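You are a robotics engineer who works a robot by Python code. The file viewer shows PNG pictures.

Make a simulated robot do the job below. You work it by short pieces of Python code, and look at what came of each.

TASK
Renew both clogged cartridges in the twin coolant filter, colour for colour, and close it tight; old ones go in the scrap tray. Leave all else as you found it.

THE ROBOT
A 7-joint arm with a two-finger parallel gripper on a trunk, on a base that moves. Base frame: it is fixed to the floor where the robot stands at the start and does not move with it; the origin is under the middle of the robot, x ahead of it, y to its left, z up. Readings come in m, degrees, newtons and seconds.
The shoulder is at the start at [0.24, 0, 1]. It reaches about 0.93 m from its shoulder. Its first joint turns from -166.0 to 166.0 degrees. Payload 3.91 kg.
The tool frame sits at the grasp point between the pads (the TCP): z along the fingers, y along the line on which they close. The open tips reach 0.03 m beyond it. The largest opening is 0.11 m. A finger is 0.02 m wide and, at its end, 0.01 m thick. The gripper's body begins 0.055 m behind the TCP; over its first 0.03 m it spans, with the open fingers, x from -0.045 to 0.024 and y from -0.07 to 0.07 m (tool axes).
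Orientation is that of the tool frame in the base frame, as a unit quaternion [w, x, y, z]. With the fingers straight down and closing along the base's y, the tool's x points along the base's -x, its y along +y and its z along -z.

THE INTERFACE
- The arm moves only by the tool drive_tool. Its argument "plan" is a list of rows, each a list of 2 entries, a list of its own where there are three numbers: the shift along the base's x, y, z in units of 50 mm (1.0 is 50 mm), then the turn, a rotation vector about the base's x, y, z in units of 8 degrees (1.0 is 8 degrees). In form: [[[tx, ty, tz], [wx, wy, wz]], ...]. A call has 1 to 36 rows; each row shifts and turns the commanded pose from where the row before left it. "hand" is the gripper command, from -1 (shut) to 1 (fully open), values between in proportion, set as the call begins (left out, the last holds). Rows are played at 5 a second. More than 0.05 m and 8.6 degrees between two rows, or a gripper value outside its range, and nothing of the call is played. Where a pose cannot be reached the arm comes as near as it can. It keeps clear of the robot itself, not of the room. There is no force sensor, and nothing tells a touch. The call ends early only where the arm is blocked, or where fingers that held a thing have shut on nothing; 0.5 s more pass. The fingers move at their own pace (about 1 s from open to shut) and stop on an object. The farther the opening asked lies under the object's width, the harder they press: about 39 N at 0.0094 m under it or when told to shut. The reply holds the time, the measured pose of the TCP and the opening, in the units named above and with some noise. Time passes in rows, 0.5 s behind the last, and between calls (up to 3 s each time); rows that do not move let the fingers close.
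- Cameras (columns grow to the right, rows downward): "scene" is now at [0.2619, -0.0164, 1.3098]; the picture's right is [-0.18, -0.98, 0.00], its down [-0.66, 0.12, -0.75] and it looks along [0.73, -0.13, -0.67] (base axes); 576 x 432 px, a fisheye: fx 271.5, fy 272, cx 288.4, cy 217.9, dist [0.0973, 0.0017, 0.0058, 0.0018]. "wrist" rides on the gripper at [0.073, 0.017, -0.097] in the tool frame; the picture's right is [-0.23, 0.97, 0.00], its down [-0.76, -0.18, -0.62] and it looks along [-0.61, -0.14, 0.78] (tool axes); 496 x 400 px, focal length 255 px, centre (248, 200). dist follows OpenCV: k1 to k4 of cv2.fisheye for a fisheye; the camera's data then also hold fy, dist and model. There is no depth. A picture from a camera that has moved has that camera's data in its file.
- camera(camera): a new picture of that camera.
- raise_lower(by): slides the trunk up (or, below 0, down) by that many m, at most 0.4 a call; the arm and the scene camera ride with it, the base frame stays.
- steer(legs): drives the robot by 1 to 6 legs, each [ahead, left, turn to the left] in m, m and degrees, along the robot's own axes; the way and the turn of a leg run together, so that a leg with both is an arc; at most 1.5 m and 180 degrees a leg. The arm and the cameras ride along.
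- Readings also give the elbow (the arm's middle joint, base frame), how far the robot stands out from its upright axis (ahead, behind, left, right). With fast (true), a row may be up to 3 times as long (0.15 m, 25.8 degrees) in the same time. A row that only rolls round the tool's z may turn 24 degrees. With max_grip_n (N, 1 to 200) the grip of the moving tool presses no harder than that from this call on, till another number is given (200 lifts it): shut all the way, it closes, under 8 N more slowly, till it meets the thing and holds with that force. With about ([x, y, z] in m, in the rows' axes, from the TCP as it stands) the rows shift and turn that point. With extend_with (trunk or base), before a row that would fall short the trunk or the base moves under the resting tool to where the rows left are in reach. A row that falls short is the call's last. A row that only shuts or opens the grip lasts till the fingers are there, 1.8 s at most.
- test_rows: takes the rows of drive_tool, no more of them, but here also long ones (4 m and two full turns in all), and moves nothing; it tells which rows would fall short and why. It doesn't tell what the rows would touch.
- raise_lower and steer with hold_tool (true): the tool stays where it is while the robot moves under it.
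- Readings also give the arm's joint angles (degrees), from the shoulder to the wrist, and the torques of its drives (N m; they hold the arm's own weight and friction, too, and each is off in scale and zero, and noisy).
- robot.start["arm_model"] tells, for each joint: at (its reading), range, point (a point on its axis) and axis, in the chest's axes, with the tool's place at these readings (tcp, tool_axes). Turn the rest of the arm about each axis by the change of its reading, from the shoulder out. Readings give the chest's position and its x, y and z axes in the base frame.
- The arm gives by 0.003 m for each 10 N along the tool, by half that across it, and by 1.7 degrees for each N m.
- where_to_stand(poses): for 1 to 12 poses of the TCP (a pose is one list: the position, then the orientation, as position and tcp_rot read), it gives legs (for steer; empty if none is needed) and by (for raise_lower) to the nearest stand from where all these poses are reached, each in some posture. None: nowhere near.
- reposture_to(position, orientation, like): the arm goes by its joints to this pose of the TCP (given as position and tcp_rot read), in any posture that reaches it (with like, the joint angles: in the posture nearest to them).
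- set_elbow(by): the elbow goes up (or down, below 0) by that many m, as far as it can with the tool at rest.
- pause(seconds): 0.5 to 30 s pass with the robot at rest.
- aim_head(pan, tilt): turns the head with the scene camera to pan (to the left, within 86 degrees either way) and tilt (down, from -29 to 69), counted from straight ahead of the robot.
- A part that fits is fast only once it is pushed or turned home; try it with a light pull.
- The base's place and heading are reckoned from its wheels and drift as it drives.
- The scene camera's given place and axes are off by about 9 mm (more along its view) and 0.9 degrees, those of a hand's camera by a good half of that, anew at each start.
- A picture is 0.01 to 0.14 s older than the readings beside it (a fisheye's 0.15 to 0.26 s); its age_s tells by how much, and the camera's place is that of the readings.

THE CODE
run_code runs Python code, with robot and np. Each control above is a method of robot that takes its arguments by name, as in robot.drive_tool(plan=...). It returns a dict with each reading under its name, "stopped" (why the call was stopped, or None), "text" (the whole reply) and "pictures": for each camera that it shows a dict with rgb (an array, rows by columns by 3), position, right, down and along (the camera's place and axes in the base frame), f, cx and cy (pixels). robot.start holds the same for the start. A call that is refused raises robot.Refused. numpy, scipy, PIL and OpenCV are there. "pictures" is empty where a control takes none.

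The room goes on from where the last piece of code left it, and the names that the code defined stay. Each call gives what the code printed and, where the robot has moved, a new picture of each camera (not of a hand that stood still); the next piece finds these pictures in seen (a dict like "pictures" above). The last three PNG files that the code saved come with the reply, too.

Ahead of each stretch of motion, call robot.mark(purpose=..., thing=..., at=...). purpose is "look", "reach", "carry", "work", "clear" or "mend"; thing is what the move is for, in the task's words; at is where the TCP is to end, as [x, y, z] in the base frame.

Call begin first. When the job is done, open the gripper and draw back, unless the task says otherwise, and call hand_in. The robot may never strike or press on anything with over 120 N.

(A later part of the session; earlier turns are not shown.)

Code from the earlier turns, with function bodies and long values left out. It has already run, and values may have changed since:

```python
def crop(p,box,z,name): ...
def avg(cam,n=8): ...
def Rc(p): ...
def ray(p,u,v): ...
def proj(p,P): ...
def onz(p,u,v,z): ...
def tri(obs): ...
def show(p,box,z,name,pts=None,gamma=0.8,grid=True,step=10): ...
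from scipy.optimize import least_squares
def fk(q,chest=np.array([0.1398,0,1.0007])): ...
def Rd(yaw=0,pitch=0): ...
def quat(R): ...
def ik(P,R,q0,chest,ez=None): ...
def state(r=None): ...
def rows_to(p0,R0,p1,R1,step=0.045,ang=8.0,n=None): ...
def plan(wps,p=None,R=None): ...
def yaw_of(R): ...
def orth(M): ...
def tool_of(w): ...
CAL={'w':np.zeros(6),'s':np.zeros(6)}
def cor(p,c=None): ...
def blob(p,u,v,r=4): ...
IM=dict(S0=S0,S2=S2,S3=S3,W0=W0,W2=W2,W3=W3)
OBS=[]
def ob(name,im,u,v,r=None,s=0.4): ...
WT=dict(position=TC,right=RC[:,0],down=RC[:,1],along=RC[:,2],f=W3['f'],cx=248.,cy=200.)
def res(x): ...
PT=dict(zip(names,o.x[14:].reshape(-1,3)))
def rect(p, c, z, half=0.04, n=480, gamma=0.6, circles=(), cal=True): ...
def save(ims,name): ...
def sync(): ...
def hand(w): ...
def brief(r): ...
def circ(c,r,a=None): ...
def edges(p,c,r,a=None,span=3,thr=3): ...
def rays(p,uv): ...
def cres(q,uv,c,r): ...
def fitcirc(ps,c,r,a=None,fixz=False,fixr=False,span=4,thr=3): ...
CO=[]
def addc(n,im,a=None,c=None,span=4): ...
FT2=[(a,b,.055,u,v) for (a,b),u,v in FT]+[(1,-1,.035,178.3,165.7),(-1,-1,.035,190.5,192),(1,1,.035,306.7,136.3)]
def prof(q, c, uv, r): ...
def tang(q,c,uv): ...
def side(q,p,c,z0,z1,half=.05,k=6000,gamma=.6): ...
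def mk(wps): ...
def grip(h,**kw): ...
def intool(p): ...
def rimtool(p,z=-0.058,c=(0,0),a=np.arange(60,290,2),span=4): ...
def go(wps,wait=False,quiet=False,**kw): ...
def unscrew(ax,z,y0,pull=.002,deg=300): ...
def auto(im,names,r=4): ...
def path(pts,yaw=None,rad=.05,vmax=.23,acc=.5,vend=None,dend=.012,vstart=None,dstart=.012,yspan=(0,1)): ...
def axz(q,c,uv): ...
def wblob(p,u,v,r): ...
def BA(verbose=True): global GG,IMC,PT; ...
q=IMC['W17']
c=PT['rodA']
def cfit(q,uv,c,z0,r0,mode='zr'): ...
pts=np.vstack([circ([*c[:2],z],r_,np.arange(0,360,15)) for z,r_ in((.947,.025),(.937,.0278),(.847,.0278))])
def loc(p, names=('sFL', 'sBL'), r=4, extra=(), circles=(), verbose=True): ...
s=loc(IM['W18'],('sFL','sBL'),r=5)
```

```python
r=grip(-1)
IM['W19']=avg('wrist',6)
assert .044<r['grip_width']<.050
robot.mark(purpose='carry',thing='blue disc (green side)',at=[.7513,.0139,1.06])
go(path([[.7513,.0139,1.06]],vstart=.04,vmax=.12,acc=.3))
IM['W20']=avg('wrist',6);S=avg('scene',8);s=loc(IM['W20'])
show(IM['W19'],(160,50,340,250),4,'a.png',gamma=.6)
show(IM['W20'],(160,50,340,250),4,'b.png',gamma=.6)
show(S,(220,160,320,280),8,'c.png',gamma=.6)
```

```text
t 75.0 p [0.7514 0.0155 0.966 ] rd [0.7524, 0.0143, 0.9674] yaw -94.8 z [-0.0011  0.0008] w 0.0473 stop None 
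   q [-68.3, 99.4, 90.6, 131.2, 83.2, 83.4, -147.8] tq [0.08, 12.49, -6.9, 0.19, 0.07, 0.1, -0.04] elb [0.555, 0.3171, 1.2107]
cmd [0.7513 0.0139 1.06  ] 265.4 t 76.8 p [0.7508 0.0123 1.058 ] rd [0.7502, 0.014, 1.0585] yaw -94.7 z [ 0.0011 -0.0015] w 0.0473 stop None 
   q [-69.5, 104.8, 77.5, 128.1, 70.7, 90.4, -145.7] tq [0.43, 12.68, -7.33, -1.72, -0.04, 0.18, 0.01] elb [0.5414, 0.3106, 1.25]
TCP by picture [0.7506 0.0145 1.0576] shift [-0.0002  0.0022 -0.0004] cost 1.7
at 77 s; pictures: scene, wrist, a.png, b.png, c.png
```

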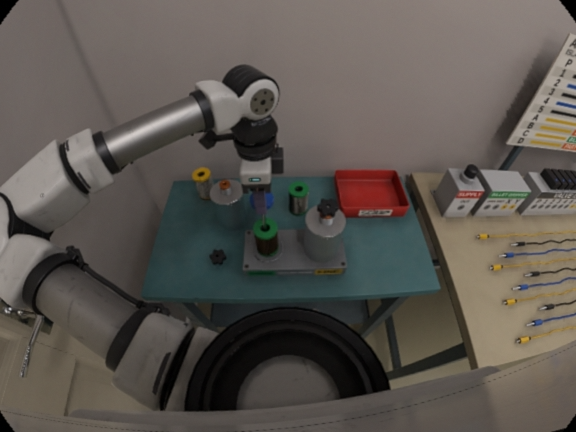

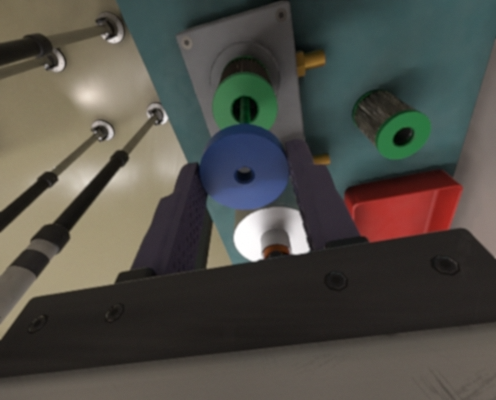

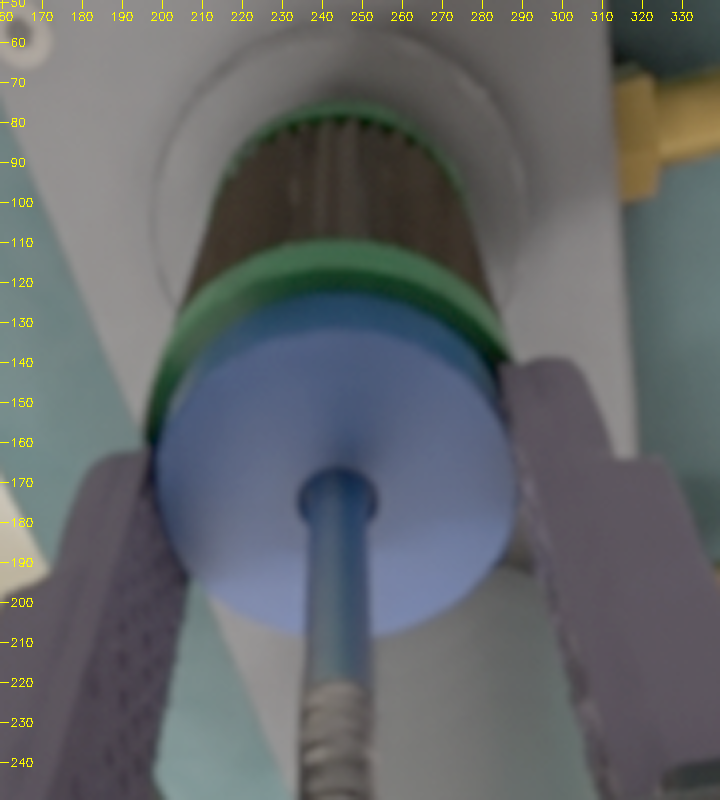

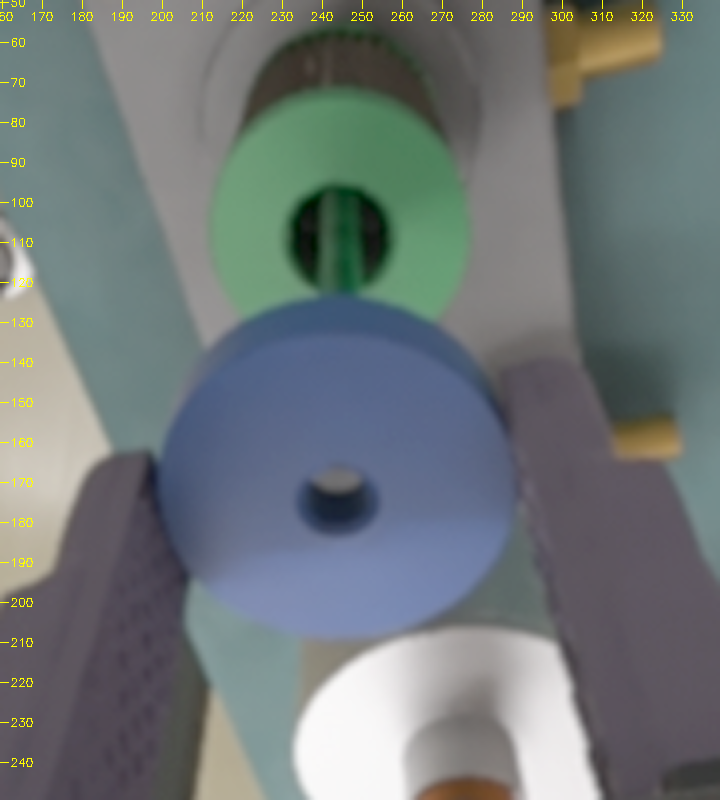

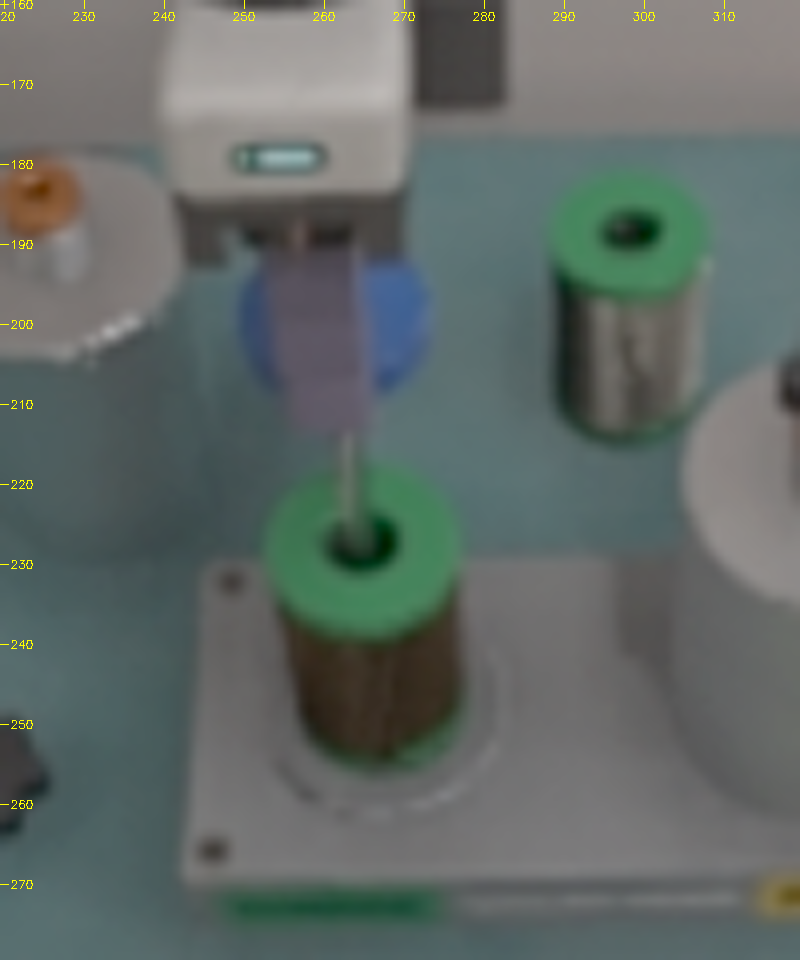

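```python
print('old cap',fitcirc([s],[.751,.0139,.934],.0278,np.r_[np.arange(-20,25,3),np.arange(140,190,3)],fixr=True)[0::2],fitcirc([s],[.751,.0139,.934],.011,fixz=True)[0::2])
print('disc in hand',fitcirc([intool(IM['W20'])],[0,0,-.020],.0241,np.arange(-70,70,4),fixz=True)[0::2],fitcirc([intool(IM['W20'])],[0,0,-.020],.0055,fixz=True,span=2)[0::2])
GX=np.array([.9033,-.0836])
robot.mark(purpose='carry',thing='blue disc (green side)',at=[*GX,.922])
go(path([[*GX,1.062],[*GX,.931]],rad=.07,vend=.04))
w=avg('wrist',6);T=intool(w)
print('cap in tool',fitcirc([T],[0,0,-.040],.0278,np.r_[np.arange(95,135,3),np.arange(200,245,3)],fixr=True)[0::2])
show(w,(160,50,340,250),5,'b.png',gamma=.6)
```

```text
old cap (array([0.7508, 0.0147, 0.9351, 0.0278]), np.float64(0.1158318196756793)) (array([0.7505, 0.0139, 0.934 , 0.0116]), np.float64(0.10756218790109709))
disc in hand (array([ 0.0001, -0.0003, -0.02  ,  0.0238]), np.float64(0.11717158531066009)) (array([ 0.0004, -0.0003, -0.02  ,  0.0053]), np.float64(0.1320105230243673))
cmd [ 0.9033 -0.0836  0.931 ] 265.4 t 79.1 p [ 0.9015 -0.0836  0.928 ] rd [0.9027, -0.0835, 0.9296] yaw -94.7 z [-0.0012 -0.0006] w 0.0473 stop None 
   q [-40.2, 96.7, 98.0, 99.6, 84.7, 81.0, -143.9] tq [0.34, 17.33, -8.49, 0.0, 0.12, 0.1, -0.07] elb [0.6884, 0.204, 1.1879]
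cap in tool (array([ 0.0009,  0.0013, -0.0359,  0.0278]), np.float64(0.27122874224888305))
at 79 s; pictures: scene, wrist, b.png
```

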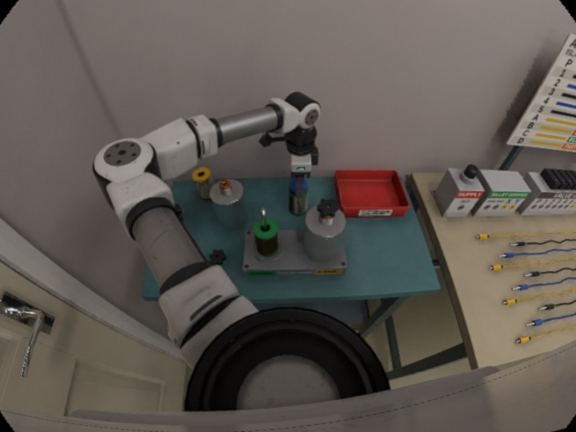

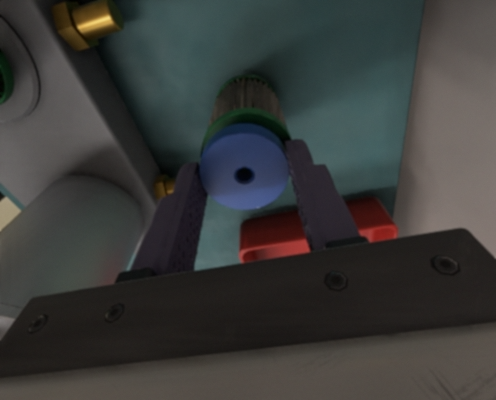

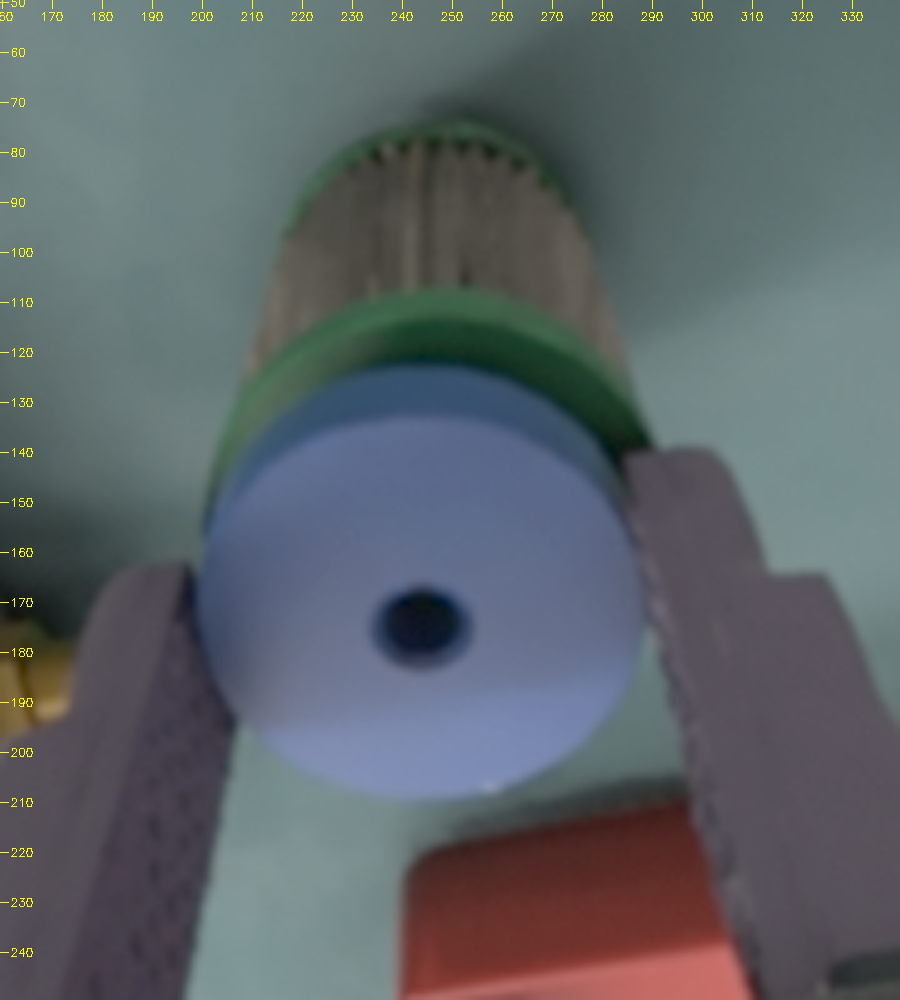

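```python
IM['W21']=w
A_=np.arange(115,220,3)
for k,z in(('W19',-.0315),('W21',-.0394)):
    T=intool(IM[k])
    print(k,'cap low',fitcirc([T],[0,0,z-.008],.0278,A_,fixr=True,fixz=True,span=3)[0::2],'bottom',fitcirc([T],[0,0,z-.088],.0278,A_,fixr=True,fixz=True,span=2.5)[0::2])
```

```text
W19 cap low (array([-0.0001, -0.0001, -0.0395,  0.0278]), np.float64(0.0909643382372024)) bottom (array([ 0.0008, -0.0013, -0.1195,  0.0278]), np.float64(0.3146840458404452))
W21 cap low (array([ 0.0017,  0.0015, -0.0474,  0.0278]), np.float64(0.2694737197085548)) bottom (array([ 0.0014,  0.0011, -0.1274,  0.0278]), np.float64(0.07625702941097036))
at 79 s; pictures: none, as the robot has not moved
```

```python
GX=np.array([.9047,-.0847])
go([([*GX,.9228],None,.003)])
T=intool(avg('wrist',5));print(fitcirc([T],[0,0,-.0395],.0278,A_,fixr=True,fixz=True,span=3)[0::2])
robot.mark(purpose='clear',thing='blue disc (green side)',at=[*GX,.96])
grip(hand(.078))
IM['W22']=avg('wrist',5)
show(IM['W22'],(160,50,340,250),4,'a.png',gamma=.6)
AX=np.array([.7512,.0139])
robot.mark(purpose='reach',thing='clogged green cartridge',at=[*AX,.954])
go(path([[*GX,1.06],[*AX,1.06],[*AX,.9545]],rad=[.07,.025],vend=.04))
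IM['W23']=avg('wrist',6);s=loc(IM['W23'],r=5)
show(IM['W23'],(150,50,350,290),4,'b.png',gamma=.6)
```

```text
cmd [ 0.9047 -0.0847  0.9228] 265.4 t 80.1 p [ 0.904  -0.0847  0.9206] rd [0.903, -0.0838, 0.9223] yaw -94.8 z [-0.0002  0.0003] w 0.0473 stop None 
   q [-39.8, 96.1, 98.7, 99.2, 85.3, 80.5, -143.9] tq [0.44, 16.6, -8.04, 0.06, 0.04, 0.04, 0.0] elb [0.6921, 0.2004, 1.1825]
(array([ 0.0004, -0.0001, -0.0395,  0.0278]), np.float64(0.21160494847882555))
t 80.8 p [ 0.904  -0.0847  0.9206] rd [0.903, -0.0839, 0.9222] yaw -94.8 z [-0.0001  0.0003] w 0.0784 stop None 
   q [-39.8, 96.1, 98.7, 99.2, 85.3, 80.5, -143.9] tq [0.02, 17.13, -8.21, 0.37, 0.02, 0.12, -0.04] elb [0.6921, 0.2004, 1.1825]
cmd [0.7512 0.0139 0.9545] 265.4 t 83.7 p [0.7515 0.0135 0.9524] rd [0.7494, 0.0139, 0.9524] yaw -94.8 z [ 0.0023 -0.0003] w 0.0784 stop None 
   q [-68.1, 98.5, 92.4, 131.5, 85.2, 82.6, -148.2] tq [-0.21, 12.21, -6.78, 0.69, 0.13, 0.05, -0.07] elb [0.5554, 0.3187, 1.2026]
TCP by picture [0.7501 0.0137 0.9525] shift [-0.0014  0.0002  0.0001] cost 0.8
at 84 s; pictures: scene, wrist, a.png, b.png
```

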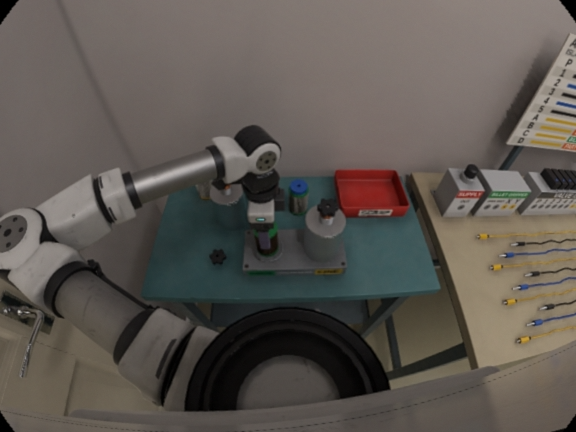

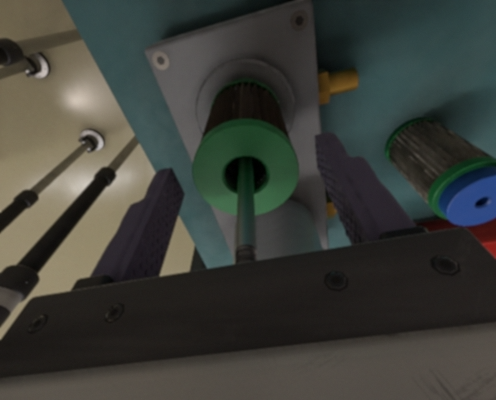

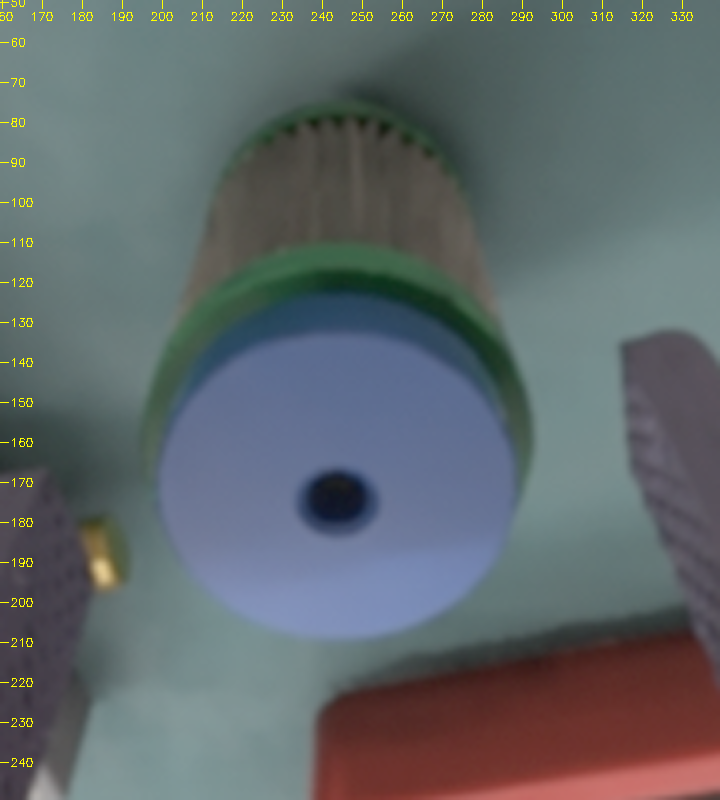

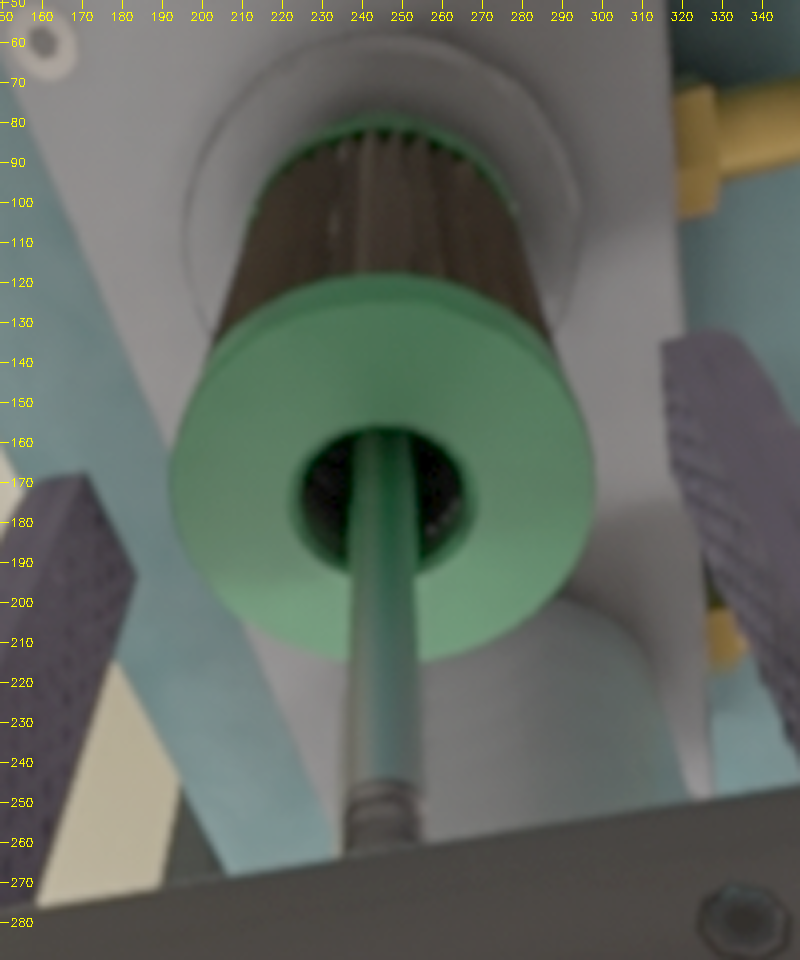

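```python
qs,qw=IMC['S4'],IMC['W16']
for n,a,b in(('BL',(335,170),(419,146)),('BR',(396,170.5),(402,226)),('FR',(409.5,205.5),(335,235)),('FL',(341,207),(328,160))):print(n,tri([(qs,*a),(qw,*b)]))
print(onz(qs,337,180,.803),onz(qs,391,180.5,.803),onz(qs,404,216,.8))
r=grip(-1)
IM['W24']=avg('wrist',6)
cap=lambda w,z=-.019:fitcirc([intool(w)],[0,0,z],.012,np.r_[np.arange(20,140,4),np.arange(195,315,4)],fixz=True,span=3)[0]
print(cap(IM['W24']))
robot.mark(purpose='work',thing='clogged green cartridge',at=[*AX,.975])
go([([*AX,.9745],None,.004)])
w=avg('wrist',6);print(cap(w));loc(w,r=5)
show(w,(150,50,350,290),4,'b.png',gamma=.6)
```

```text
BL (array([ 1.0119, -0.2176,  0.8454]), [array([ 0.4, -0.5]), array([-0.9, -0.8])])
BR (array([ 0.9873, -0.4181,  0.8524]), [array([ 0.3, -0.5]), array([-0.7, -0.6])])
FR (array([ 0.8392, -0.4057,  0.8498]), [array([-0.3,  0.5]), array([0.5, 0.5])])
FL (array([ 0.8497, -0.1948,  0.8534]), [array([-1.,  1.]), array([1.3, 1.6])])
[ 1.0055 -0.2273  0.803 ] [ 0.9878 -0.4142  0.803 ] [ 0.8396 -0.4068  0.8   ]
t 85.0 p [0.7514 0.0135 0.9524] rd [0.7494, 0.0139, 0.9525] yaw -94.8 z [ 0.0016 -0.0004] w 0.0553 stop None 
   q [-68.1, 98.5, 92.4, 131.5, 85.1, 82.6, -148.2] tq [0.06, 12.6, -6.91, 0.47, 0.03, 0.1, -0.02] elb [0.5554, 0.3187, 1.2026]
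[ 0.0008 -0.0005 -0.019   0.0122]
cmd [0.7512 0.0139 0.9745] 265.4 t 86.3 p [0.7503 0.0127 0.973 ] rd [0.7505, 0.0132, 0.9728] yaw -94.8 z [0.0008 0.0001] w 0.0553 stop None 
   q [-68.4, 99.9, 89.4, 131.2, 82.1, 83.9, -147.7] tq [0.52, 12.9, -7.31, -0.26, -0.02, 0.19, -0.01] elb [0.5531, 0.3144, 1.2141]
[ 0.0008 -0.0006 -0.019   0.0122]
TCP by picture [0.7509 0.0136 0.9728] shift [ 0.0006  0.0008 -0.0002] cost 0.5
at 86 s; pictures: scene, wrist, b.png
```

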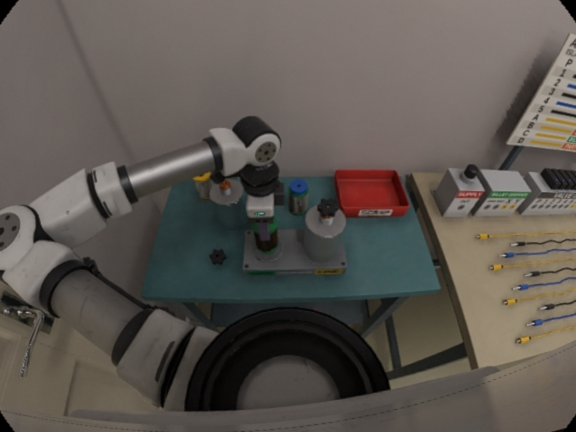

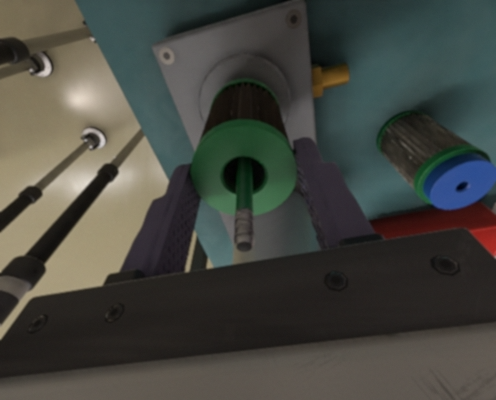

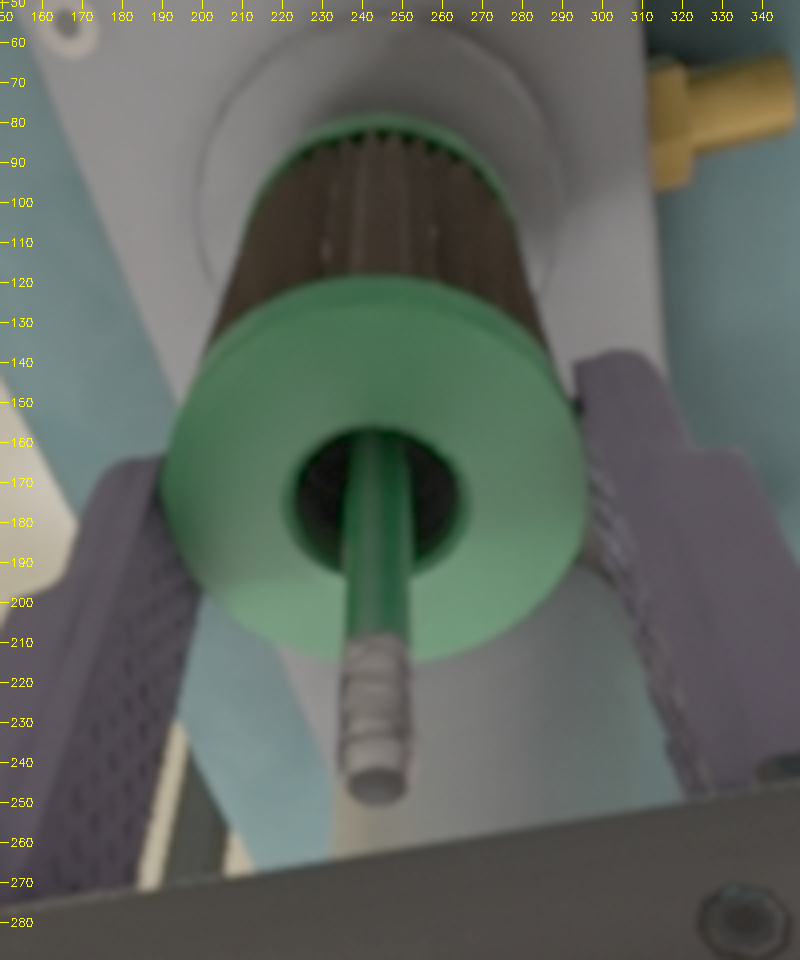

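```python
T1=np.array([.912,-.355])
robot.mark(purpose='carry',thing='clogged green cartridge',at=[*T1,.913])
wp=path([[*AX,1.155],[*T1,1.12],[*T1,.917]],rad=[.03,.11],vend=.035)
print(robot.test_rows(plan=mk(wp)[0])['text'],len(wp))
go(wp)
go([([*T1,.9135],None,.004)])
w=avg('wrist',6);print(cap(w));S=avg('scene',6)
show(S,(220,120,440,290),5,'a.png',gamma=.6)
```

```text
every row is in reach 20
cmd [ 0.912 -0.355  0.917] 265.4 t 90.7 p [ 0.9112 -0.3551  0.9166] rd [0.9113, -0.3553, 0.9169] yaw -94.8 z [-0.0003  0.0004] w 0.0553 stop None 
   q [0.1, 95.6, 102.6, 69.8, 80.2, 80.2, -153.8] tq [-0.38, 21.46, -7.47, -0.07, 0.13, 0.02, -0.04] elb [0.7509, -0.0367, 1.1738]
cmd [ 0.912  -0.355   0.9135] 265.4 t 91.2 p [ 0.9121 -0.3569  0.9137] rd [0.9115, -0.3552, 0.9128] yaw -94.7 z [-0.0014 -0.0015] w 0.0553 stop None 
   q [0.1, 95.4, 102.8, 69.7, 80.4, 80.0, -153.7] tq [0.4, 21.36, -7.3, -0.44, 0.0, 0.09, -0.04] elb [0.75, -0.0364, 1.1763]
[ 0.0008 -0.0005 -0.019   0.0122]
at 91 s; pictures: scene, wrist, a.png
```

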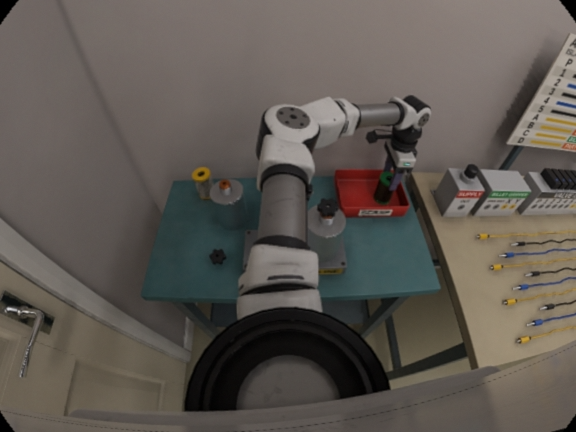

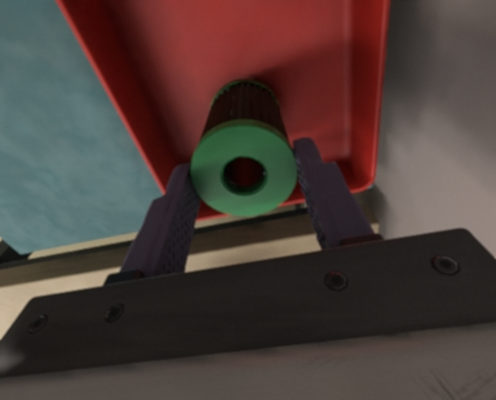

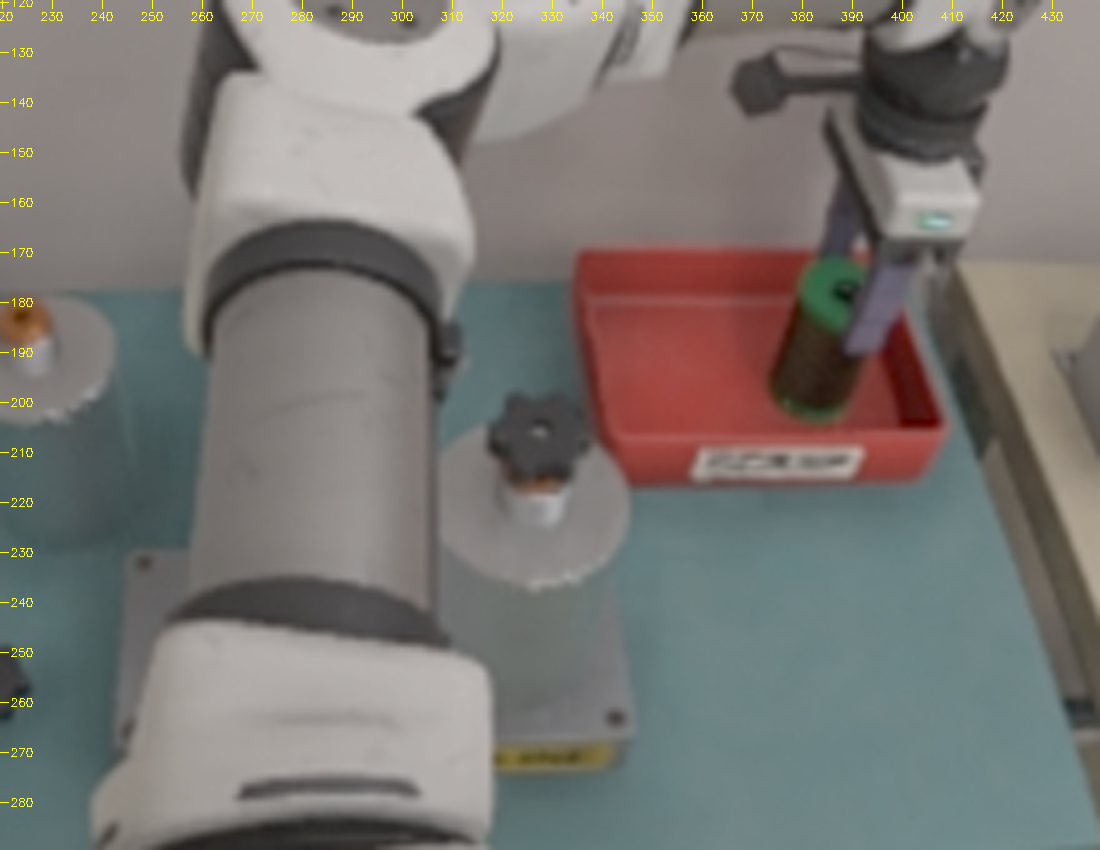

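```python
go([([*T1,.9105],None,.004)])
robot.mark(purpose='clear',thing='clogged green cartridge',at=[*T1,.95])
grip(hand(.078));w=avg('wrist',4);print(cap(w))
GX=np.array([.9045,-.0849])
robot.mark(purpose='reach',thing='new green cartridge',at=[*GX,.909])
go(path([[*T1,.975],[*GX,.975],[*GX,.9098]],rad=[.035,.025],vend=.04))
IM['W25']=w=avg('wrist',6);T=intool(w);S=avg('scene',8)
print('cap low',fitcirc([T],[0,0,-.0265],.0278,A_,fixr=True,fixz=True,span=3)[0::2],'ref',fitcirc([intool(IM['W24'])],[0,0,-.0265],.0278,A_,fixr=True,fixz=True,span=3)[0::2])
show(w,(150,50,350,290),4,'b.png',gamma=.6);show(S,(220,150,420,290),6,'a.png',gamma=.6)
```

```text
cmd [ 0.912  -0.355   0.9105] 265.4 t 91.6 p [ 0.9121 -0.3569  0.9138] rd [0.9115, -0.3552, 0.9128] yaw -94.7 z [-0.0015 -0.002 ] w 0.0553 stop None 
   q [0.2, 95.3, 102.8, 69.5, 80.4, 80.0, -153.7] tq [0.78, 18.19, -5.39, 0.0, 0.11, -0.08, -0.06] elb [0.7506, -0.0371, 1.1744]
t 92.6 p [ 0.9115 -0.3553  0.909 ] rd [0.9117, -0.3546, 0.9094] yaw -94.8 z [-0.0032 -0.0014] w 0.0783 stop None 
   q [0.2, 95.1, 102.9, 69.6, 80.5, 79.8, -153.7] tq [-0.29, 21.73, -7.25, 0.13, 0.13, 0.03, -0.07] elb [0.7505, -0.0376, 1.1715]
[ 0.0024 -0.001  -0.019   0.0122]
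cmd [ 0.9045 -0.0849  0.9098] 265.4 t 95.5 p [ 0.9039 -0.0864  0.9092] rd [0.905, -0.0852, 0.9106] yaw -94.7 z [-0.0022  0.0004] w 0.0783 stop None 
   q [-38.6, 99.5, 103.5, 98.8, 82.3, 75.4, -143.4] tq [0.11, 16.75, -7.61, 0.19, 0.14, 0.02, -0.08] elb [0.6905, 0.1964, 1.1983]
cap low (array([-0.0003, -0.0011, -0.0265,  0.0278]), np.float64(0.26199257103827106)) ref (array([-0.0003, -0.0003, -0.0265,  0.0278]), np.float64(0.13171264629806687))
at 96 s; pictures: scene, wrist, b.png, a.png
```

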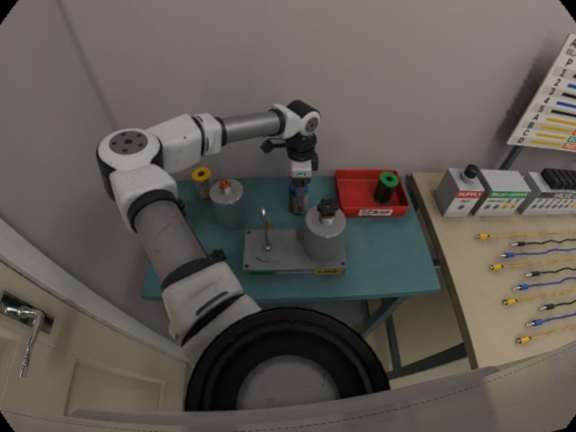

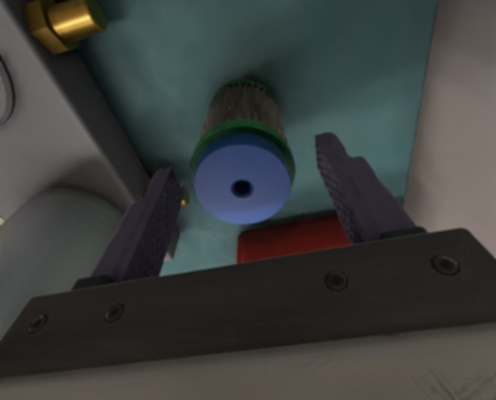

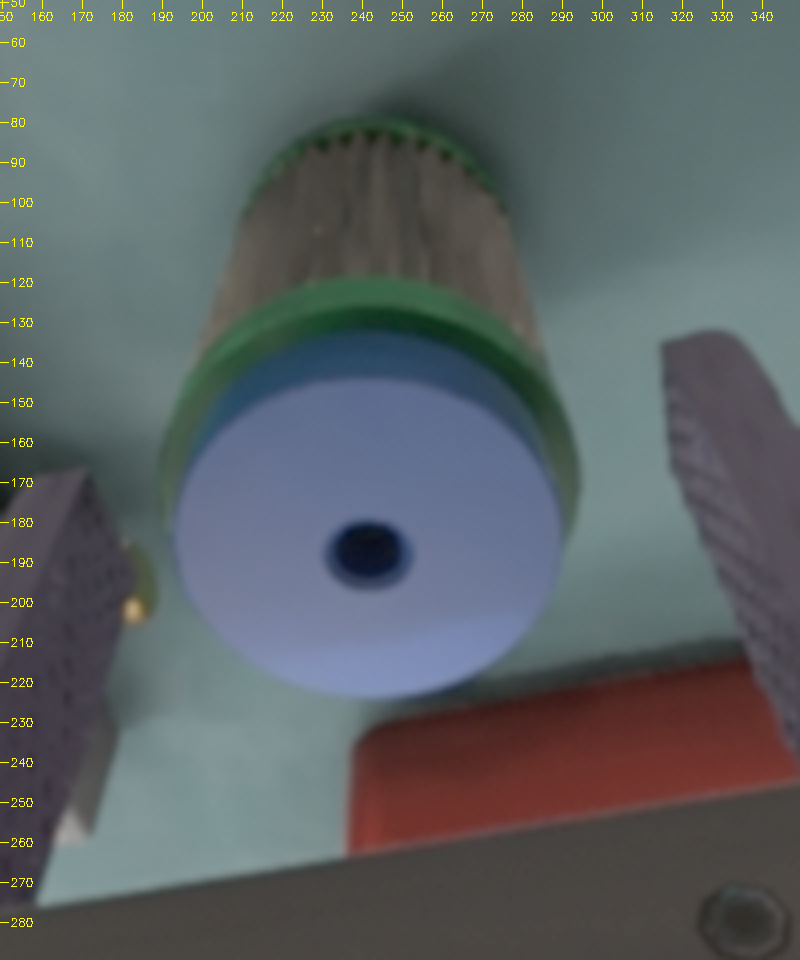

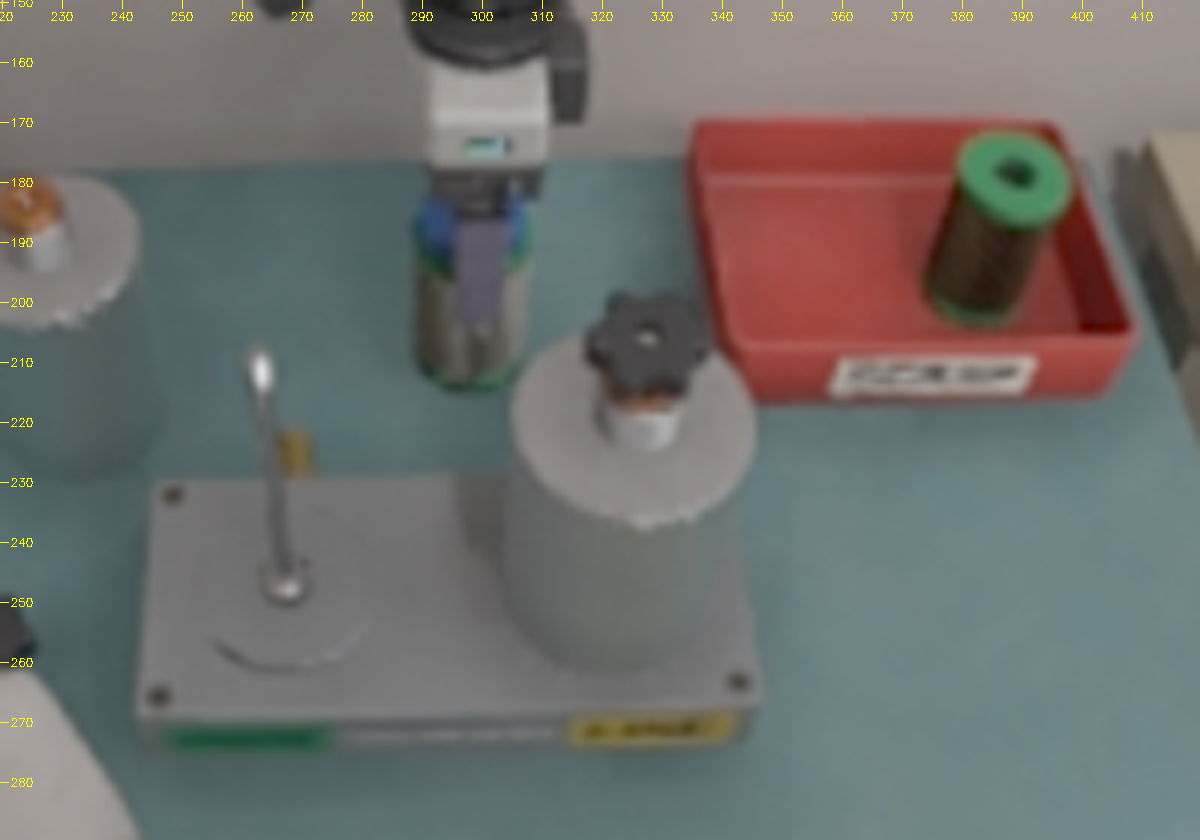

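```python
GX=GX+[-.0007,0]
go([([*GX,.9095],None)]+[(None,None)]*4,hand=-1)
hole=lambda w,z=-.007:fitcirc([intool(w)],[0,0,z],.0053,fixz=True,span=3)[0]
IM['W26']=w=avg('wrist',5);print('disc hole',hole(w))
robot.mark(purpose='carry',thing='new green cartridge',at=[*AX,.954])
go(path([[*GX,1.155],[*AX,1.155],[*AX,1.122]],rad=[.09,.025],vmax=.2,acc=.35))
IM['W27']=w=avg('wrist',6);s=loc(w,r=3);print('disc hole',hole(w));S=avg('scene',6)
for k in('W24','W27'):print(k,fitcirc([intool(IM[k])],[0,0,-.0265],.0278,A_,fixr=True,fixz=True,span=3)[0],fitcirc([intool(IM[k])],[0,0,-.107],.0278,A_,fixr=True,fixz=True,span=2)[0])
show(w,(150,0,350,240),4,'b.png',gamma=.6);show(S,(210,140,330,280),6,'a.png',gamma=.6)
```

```text
cmd [ 0.9038 -0.0849  0.9095] 265.4 t 97.3 p [ 0.9039 -0.085   0.9075] rd [0.9049, -0.0841, 0.9081] yaw -94.7 z [ 0.0009 -0.0003] w 0.0538 stop None 
   q [-38.7, 99.5, 103.5, 99.0, 82.4, 75.3, -143.5] tq [0.14, 17.29, -8.03, -0.06, 0.07, 0.08, -0.02] elb [0.6893, 0.1959, 1.1982]
disc hole [-0.     -0.0004 -0.007   0.0054]
cmd [0.7512 0.0139 1.122 ] 265.4 t 100.6 p [0.752  0.0137 1.1201] rd [0.7509, 0.0135, 1.1206] yaw -94.9 z [-0.002   0.0018] w 0.0538 stop None 
   q [-70.0, 109.5, 70.2, 123.6, 62.8, 94.7, -143.6] tq [-0.43, 12.01, -7.49, -2.41, -0.01, 0.1, -0.07] elb [0.5356, 0.3022, 1.2817]
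TCP by picture [0.7514 0.014  1.1199] shift [-0.0006  0.0004 -0.0002] cost 0.4
disc hole [ 0.0001 -0.0002 -0.007   0.0053]
W24 [-0.0003 -0.0003 -0.0265  0.0278] [-0.001   0.003  -0.107   0.0278]
W27 [-0.     -0.0004 -0.0265  0.0278] [ 0.0002 -0.0002 -0.107   0.0278]
at 101 s; pictures: scene, wrist, b.png, a.png
```

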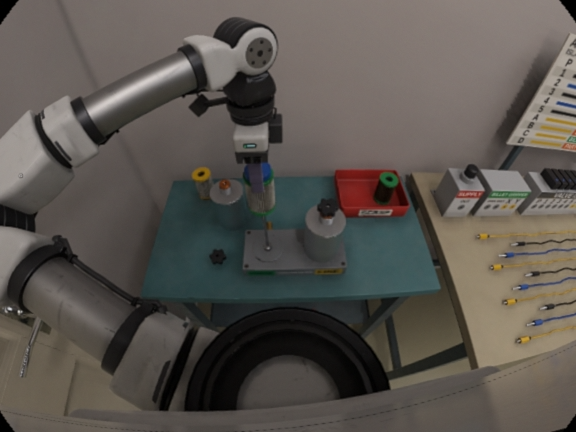

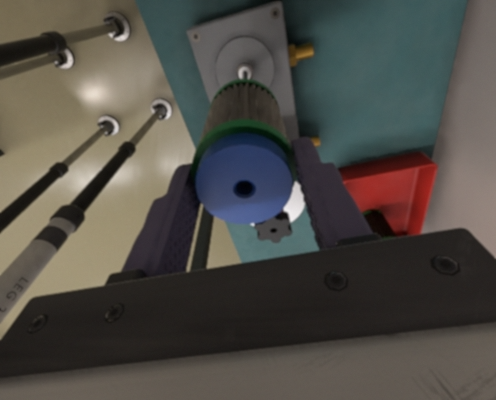

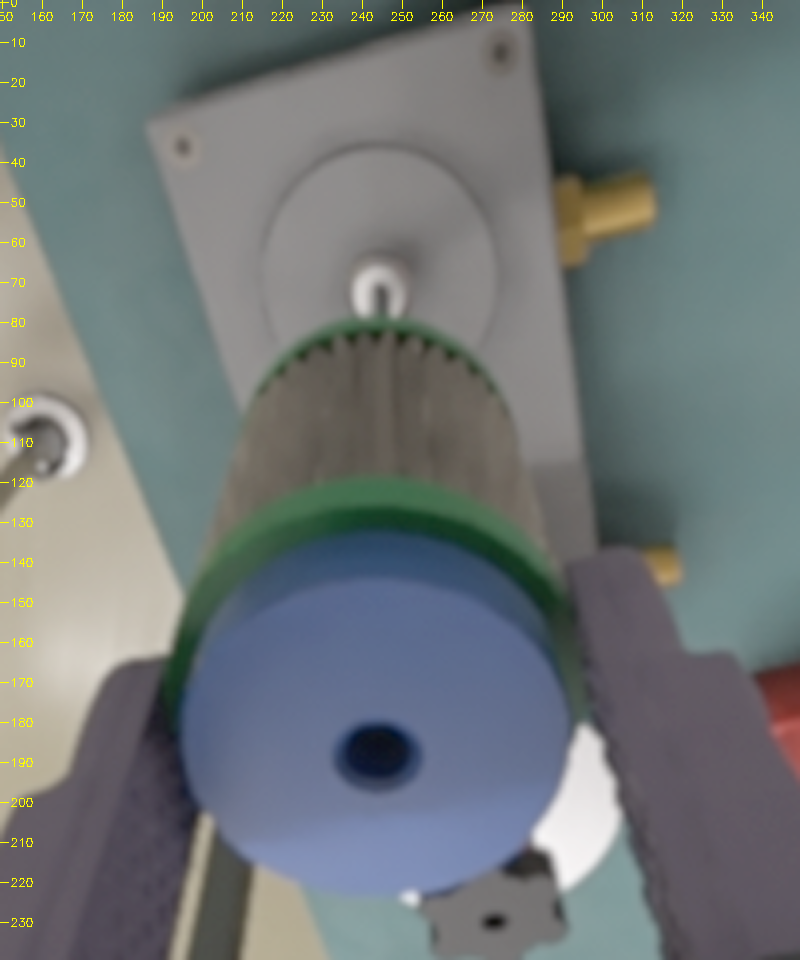

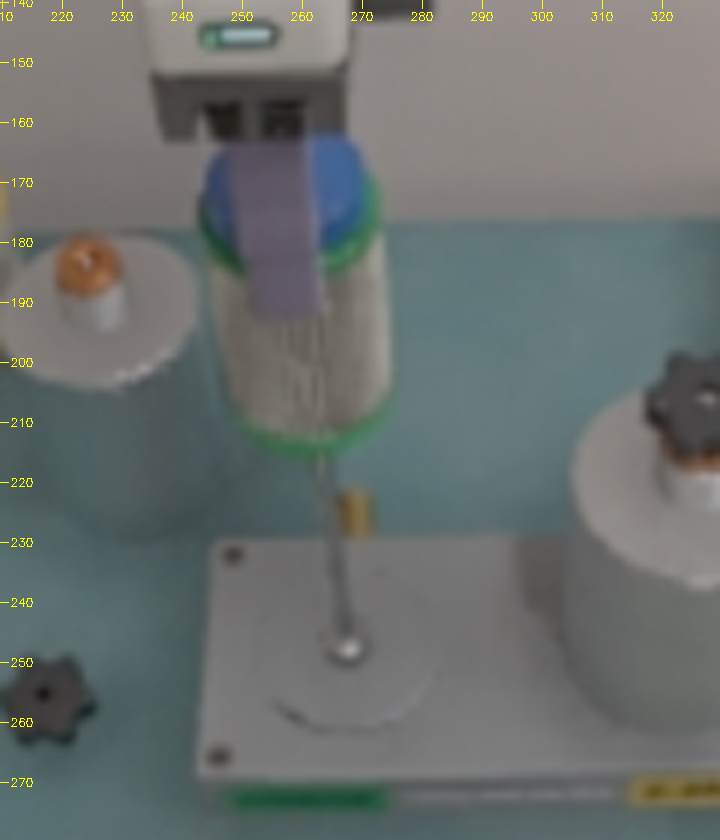

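```python
go(path([[*AX,1.012]],vmax=.12,acc=.3,vend=.02,dend=.018))
w=avg('wrist',6);s=loc(w)
disc=lambda w,z=-.007:fitcirc([intool(w)],[0,0,z],.0238,np.arange(-80,60,4),fixz=True,span=3)[0]
print(disc(w),disc(IM['W27']))
show(w,(150,50,350,290),4,'b.png',gamma=.6)
```

```text
cmd [0.7512 0.0139 1.012 ] 265.4 t 103.1 p [0.7519 0.0146 1.0101] rd [0.7516, 0.0141, 1.0112] yaw -94.8 z [-0.0004  0.0003] w 0.0538 stop None 
   q [-69.2, 102.9, 84.5, 130.3, 76.6, 85.8, -146.6] tq [0.15, 12.08, -7.43, -0.68, 0.08, 0.06, -0.05] elb [0.5512, 0.3146, 1.2336]
TCP by picture [0.7509 0.0142 1.0101] shift [-0.0011 -0.0004  0.    ] cost 0.6
[-0.0001 -0.0002 -0.007   0.0236] [-0.001   0.     -0.007   0.0244]
at 103 s; pictures: scene, wrist, b.png
```

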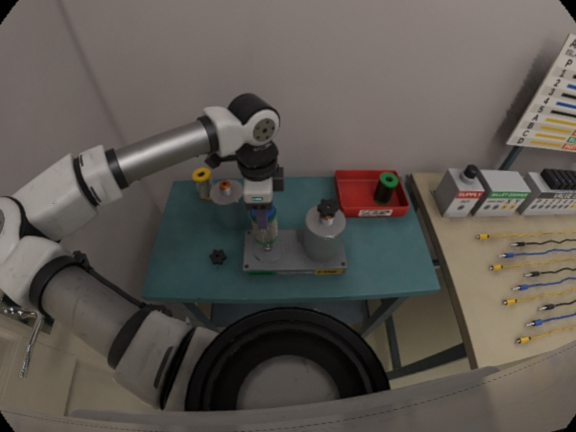

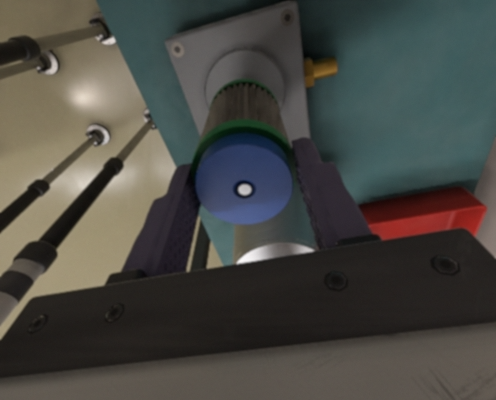

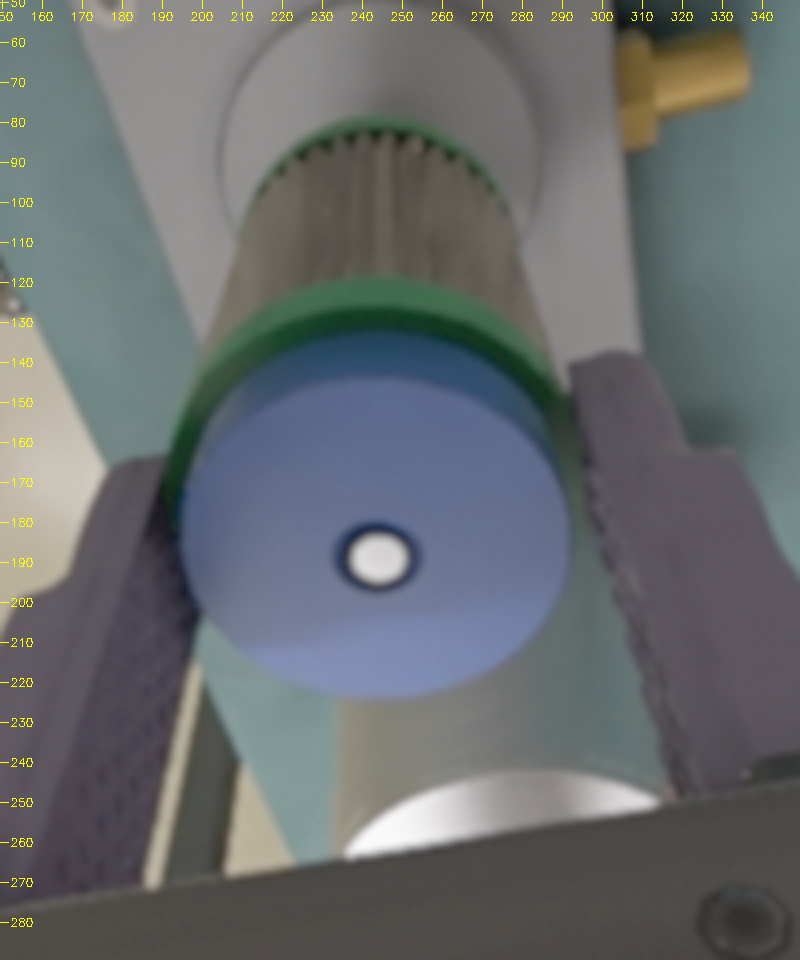

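```python
go(path([[*AX,.9525]],vmax=.1,acc=.3,vend=.02,dend=.018))
w=avg('wrist',6);s=loc(w,r=5)
print(fitcirc([intool(w)],[0,0,-.0265],.0278,A_,fixr=True,fixz=True,span=3)[0])
show(w,(150,50,350,290),4,'b.png',gamma=.6)
```

```text
cmd [0.7512 0.0139 0.9525] 265.4 t 105.1 p [0.7505 0.0132 0.9525] rd [0.7508, 0.0136, 0.9535] yaw -94.8 z [ 0.0007 -0.0015] w 0.0538 stop None 
   q [-68.0, 99.0, 92.6, 131.3, 84.9, 82.1, -148.1] tq [0.67, 11.38, -5.65, 0.26, 0.15, 0.03, 0.02] elb [0.5567, 0.3164, 1.2042]
TCP by picture [0.751  0.0141 0.9532] shift [0.0005 0.0009 0.0007] cost 0.9
[ 0.     -0.0003 -0.0265  0.0278]
at 105 s; pictures: scene, wrist, b.png
```

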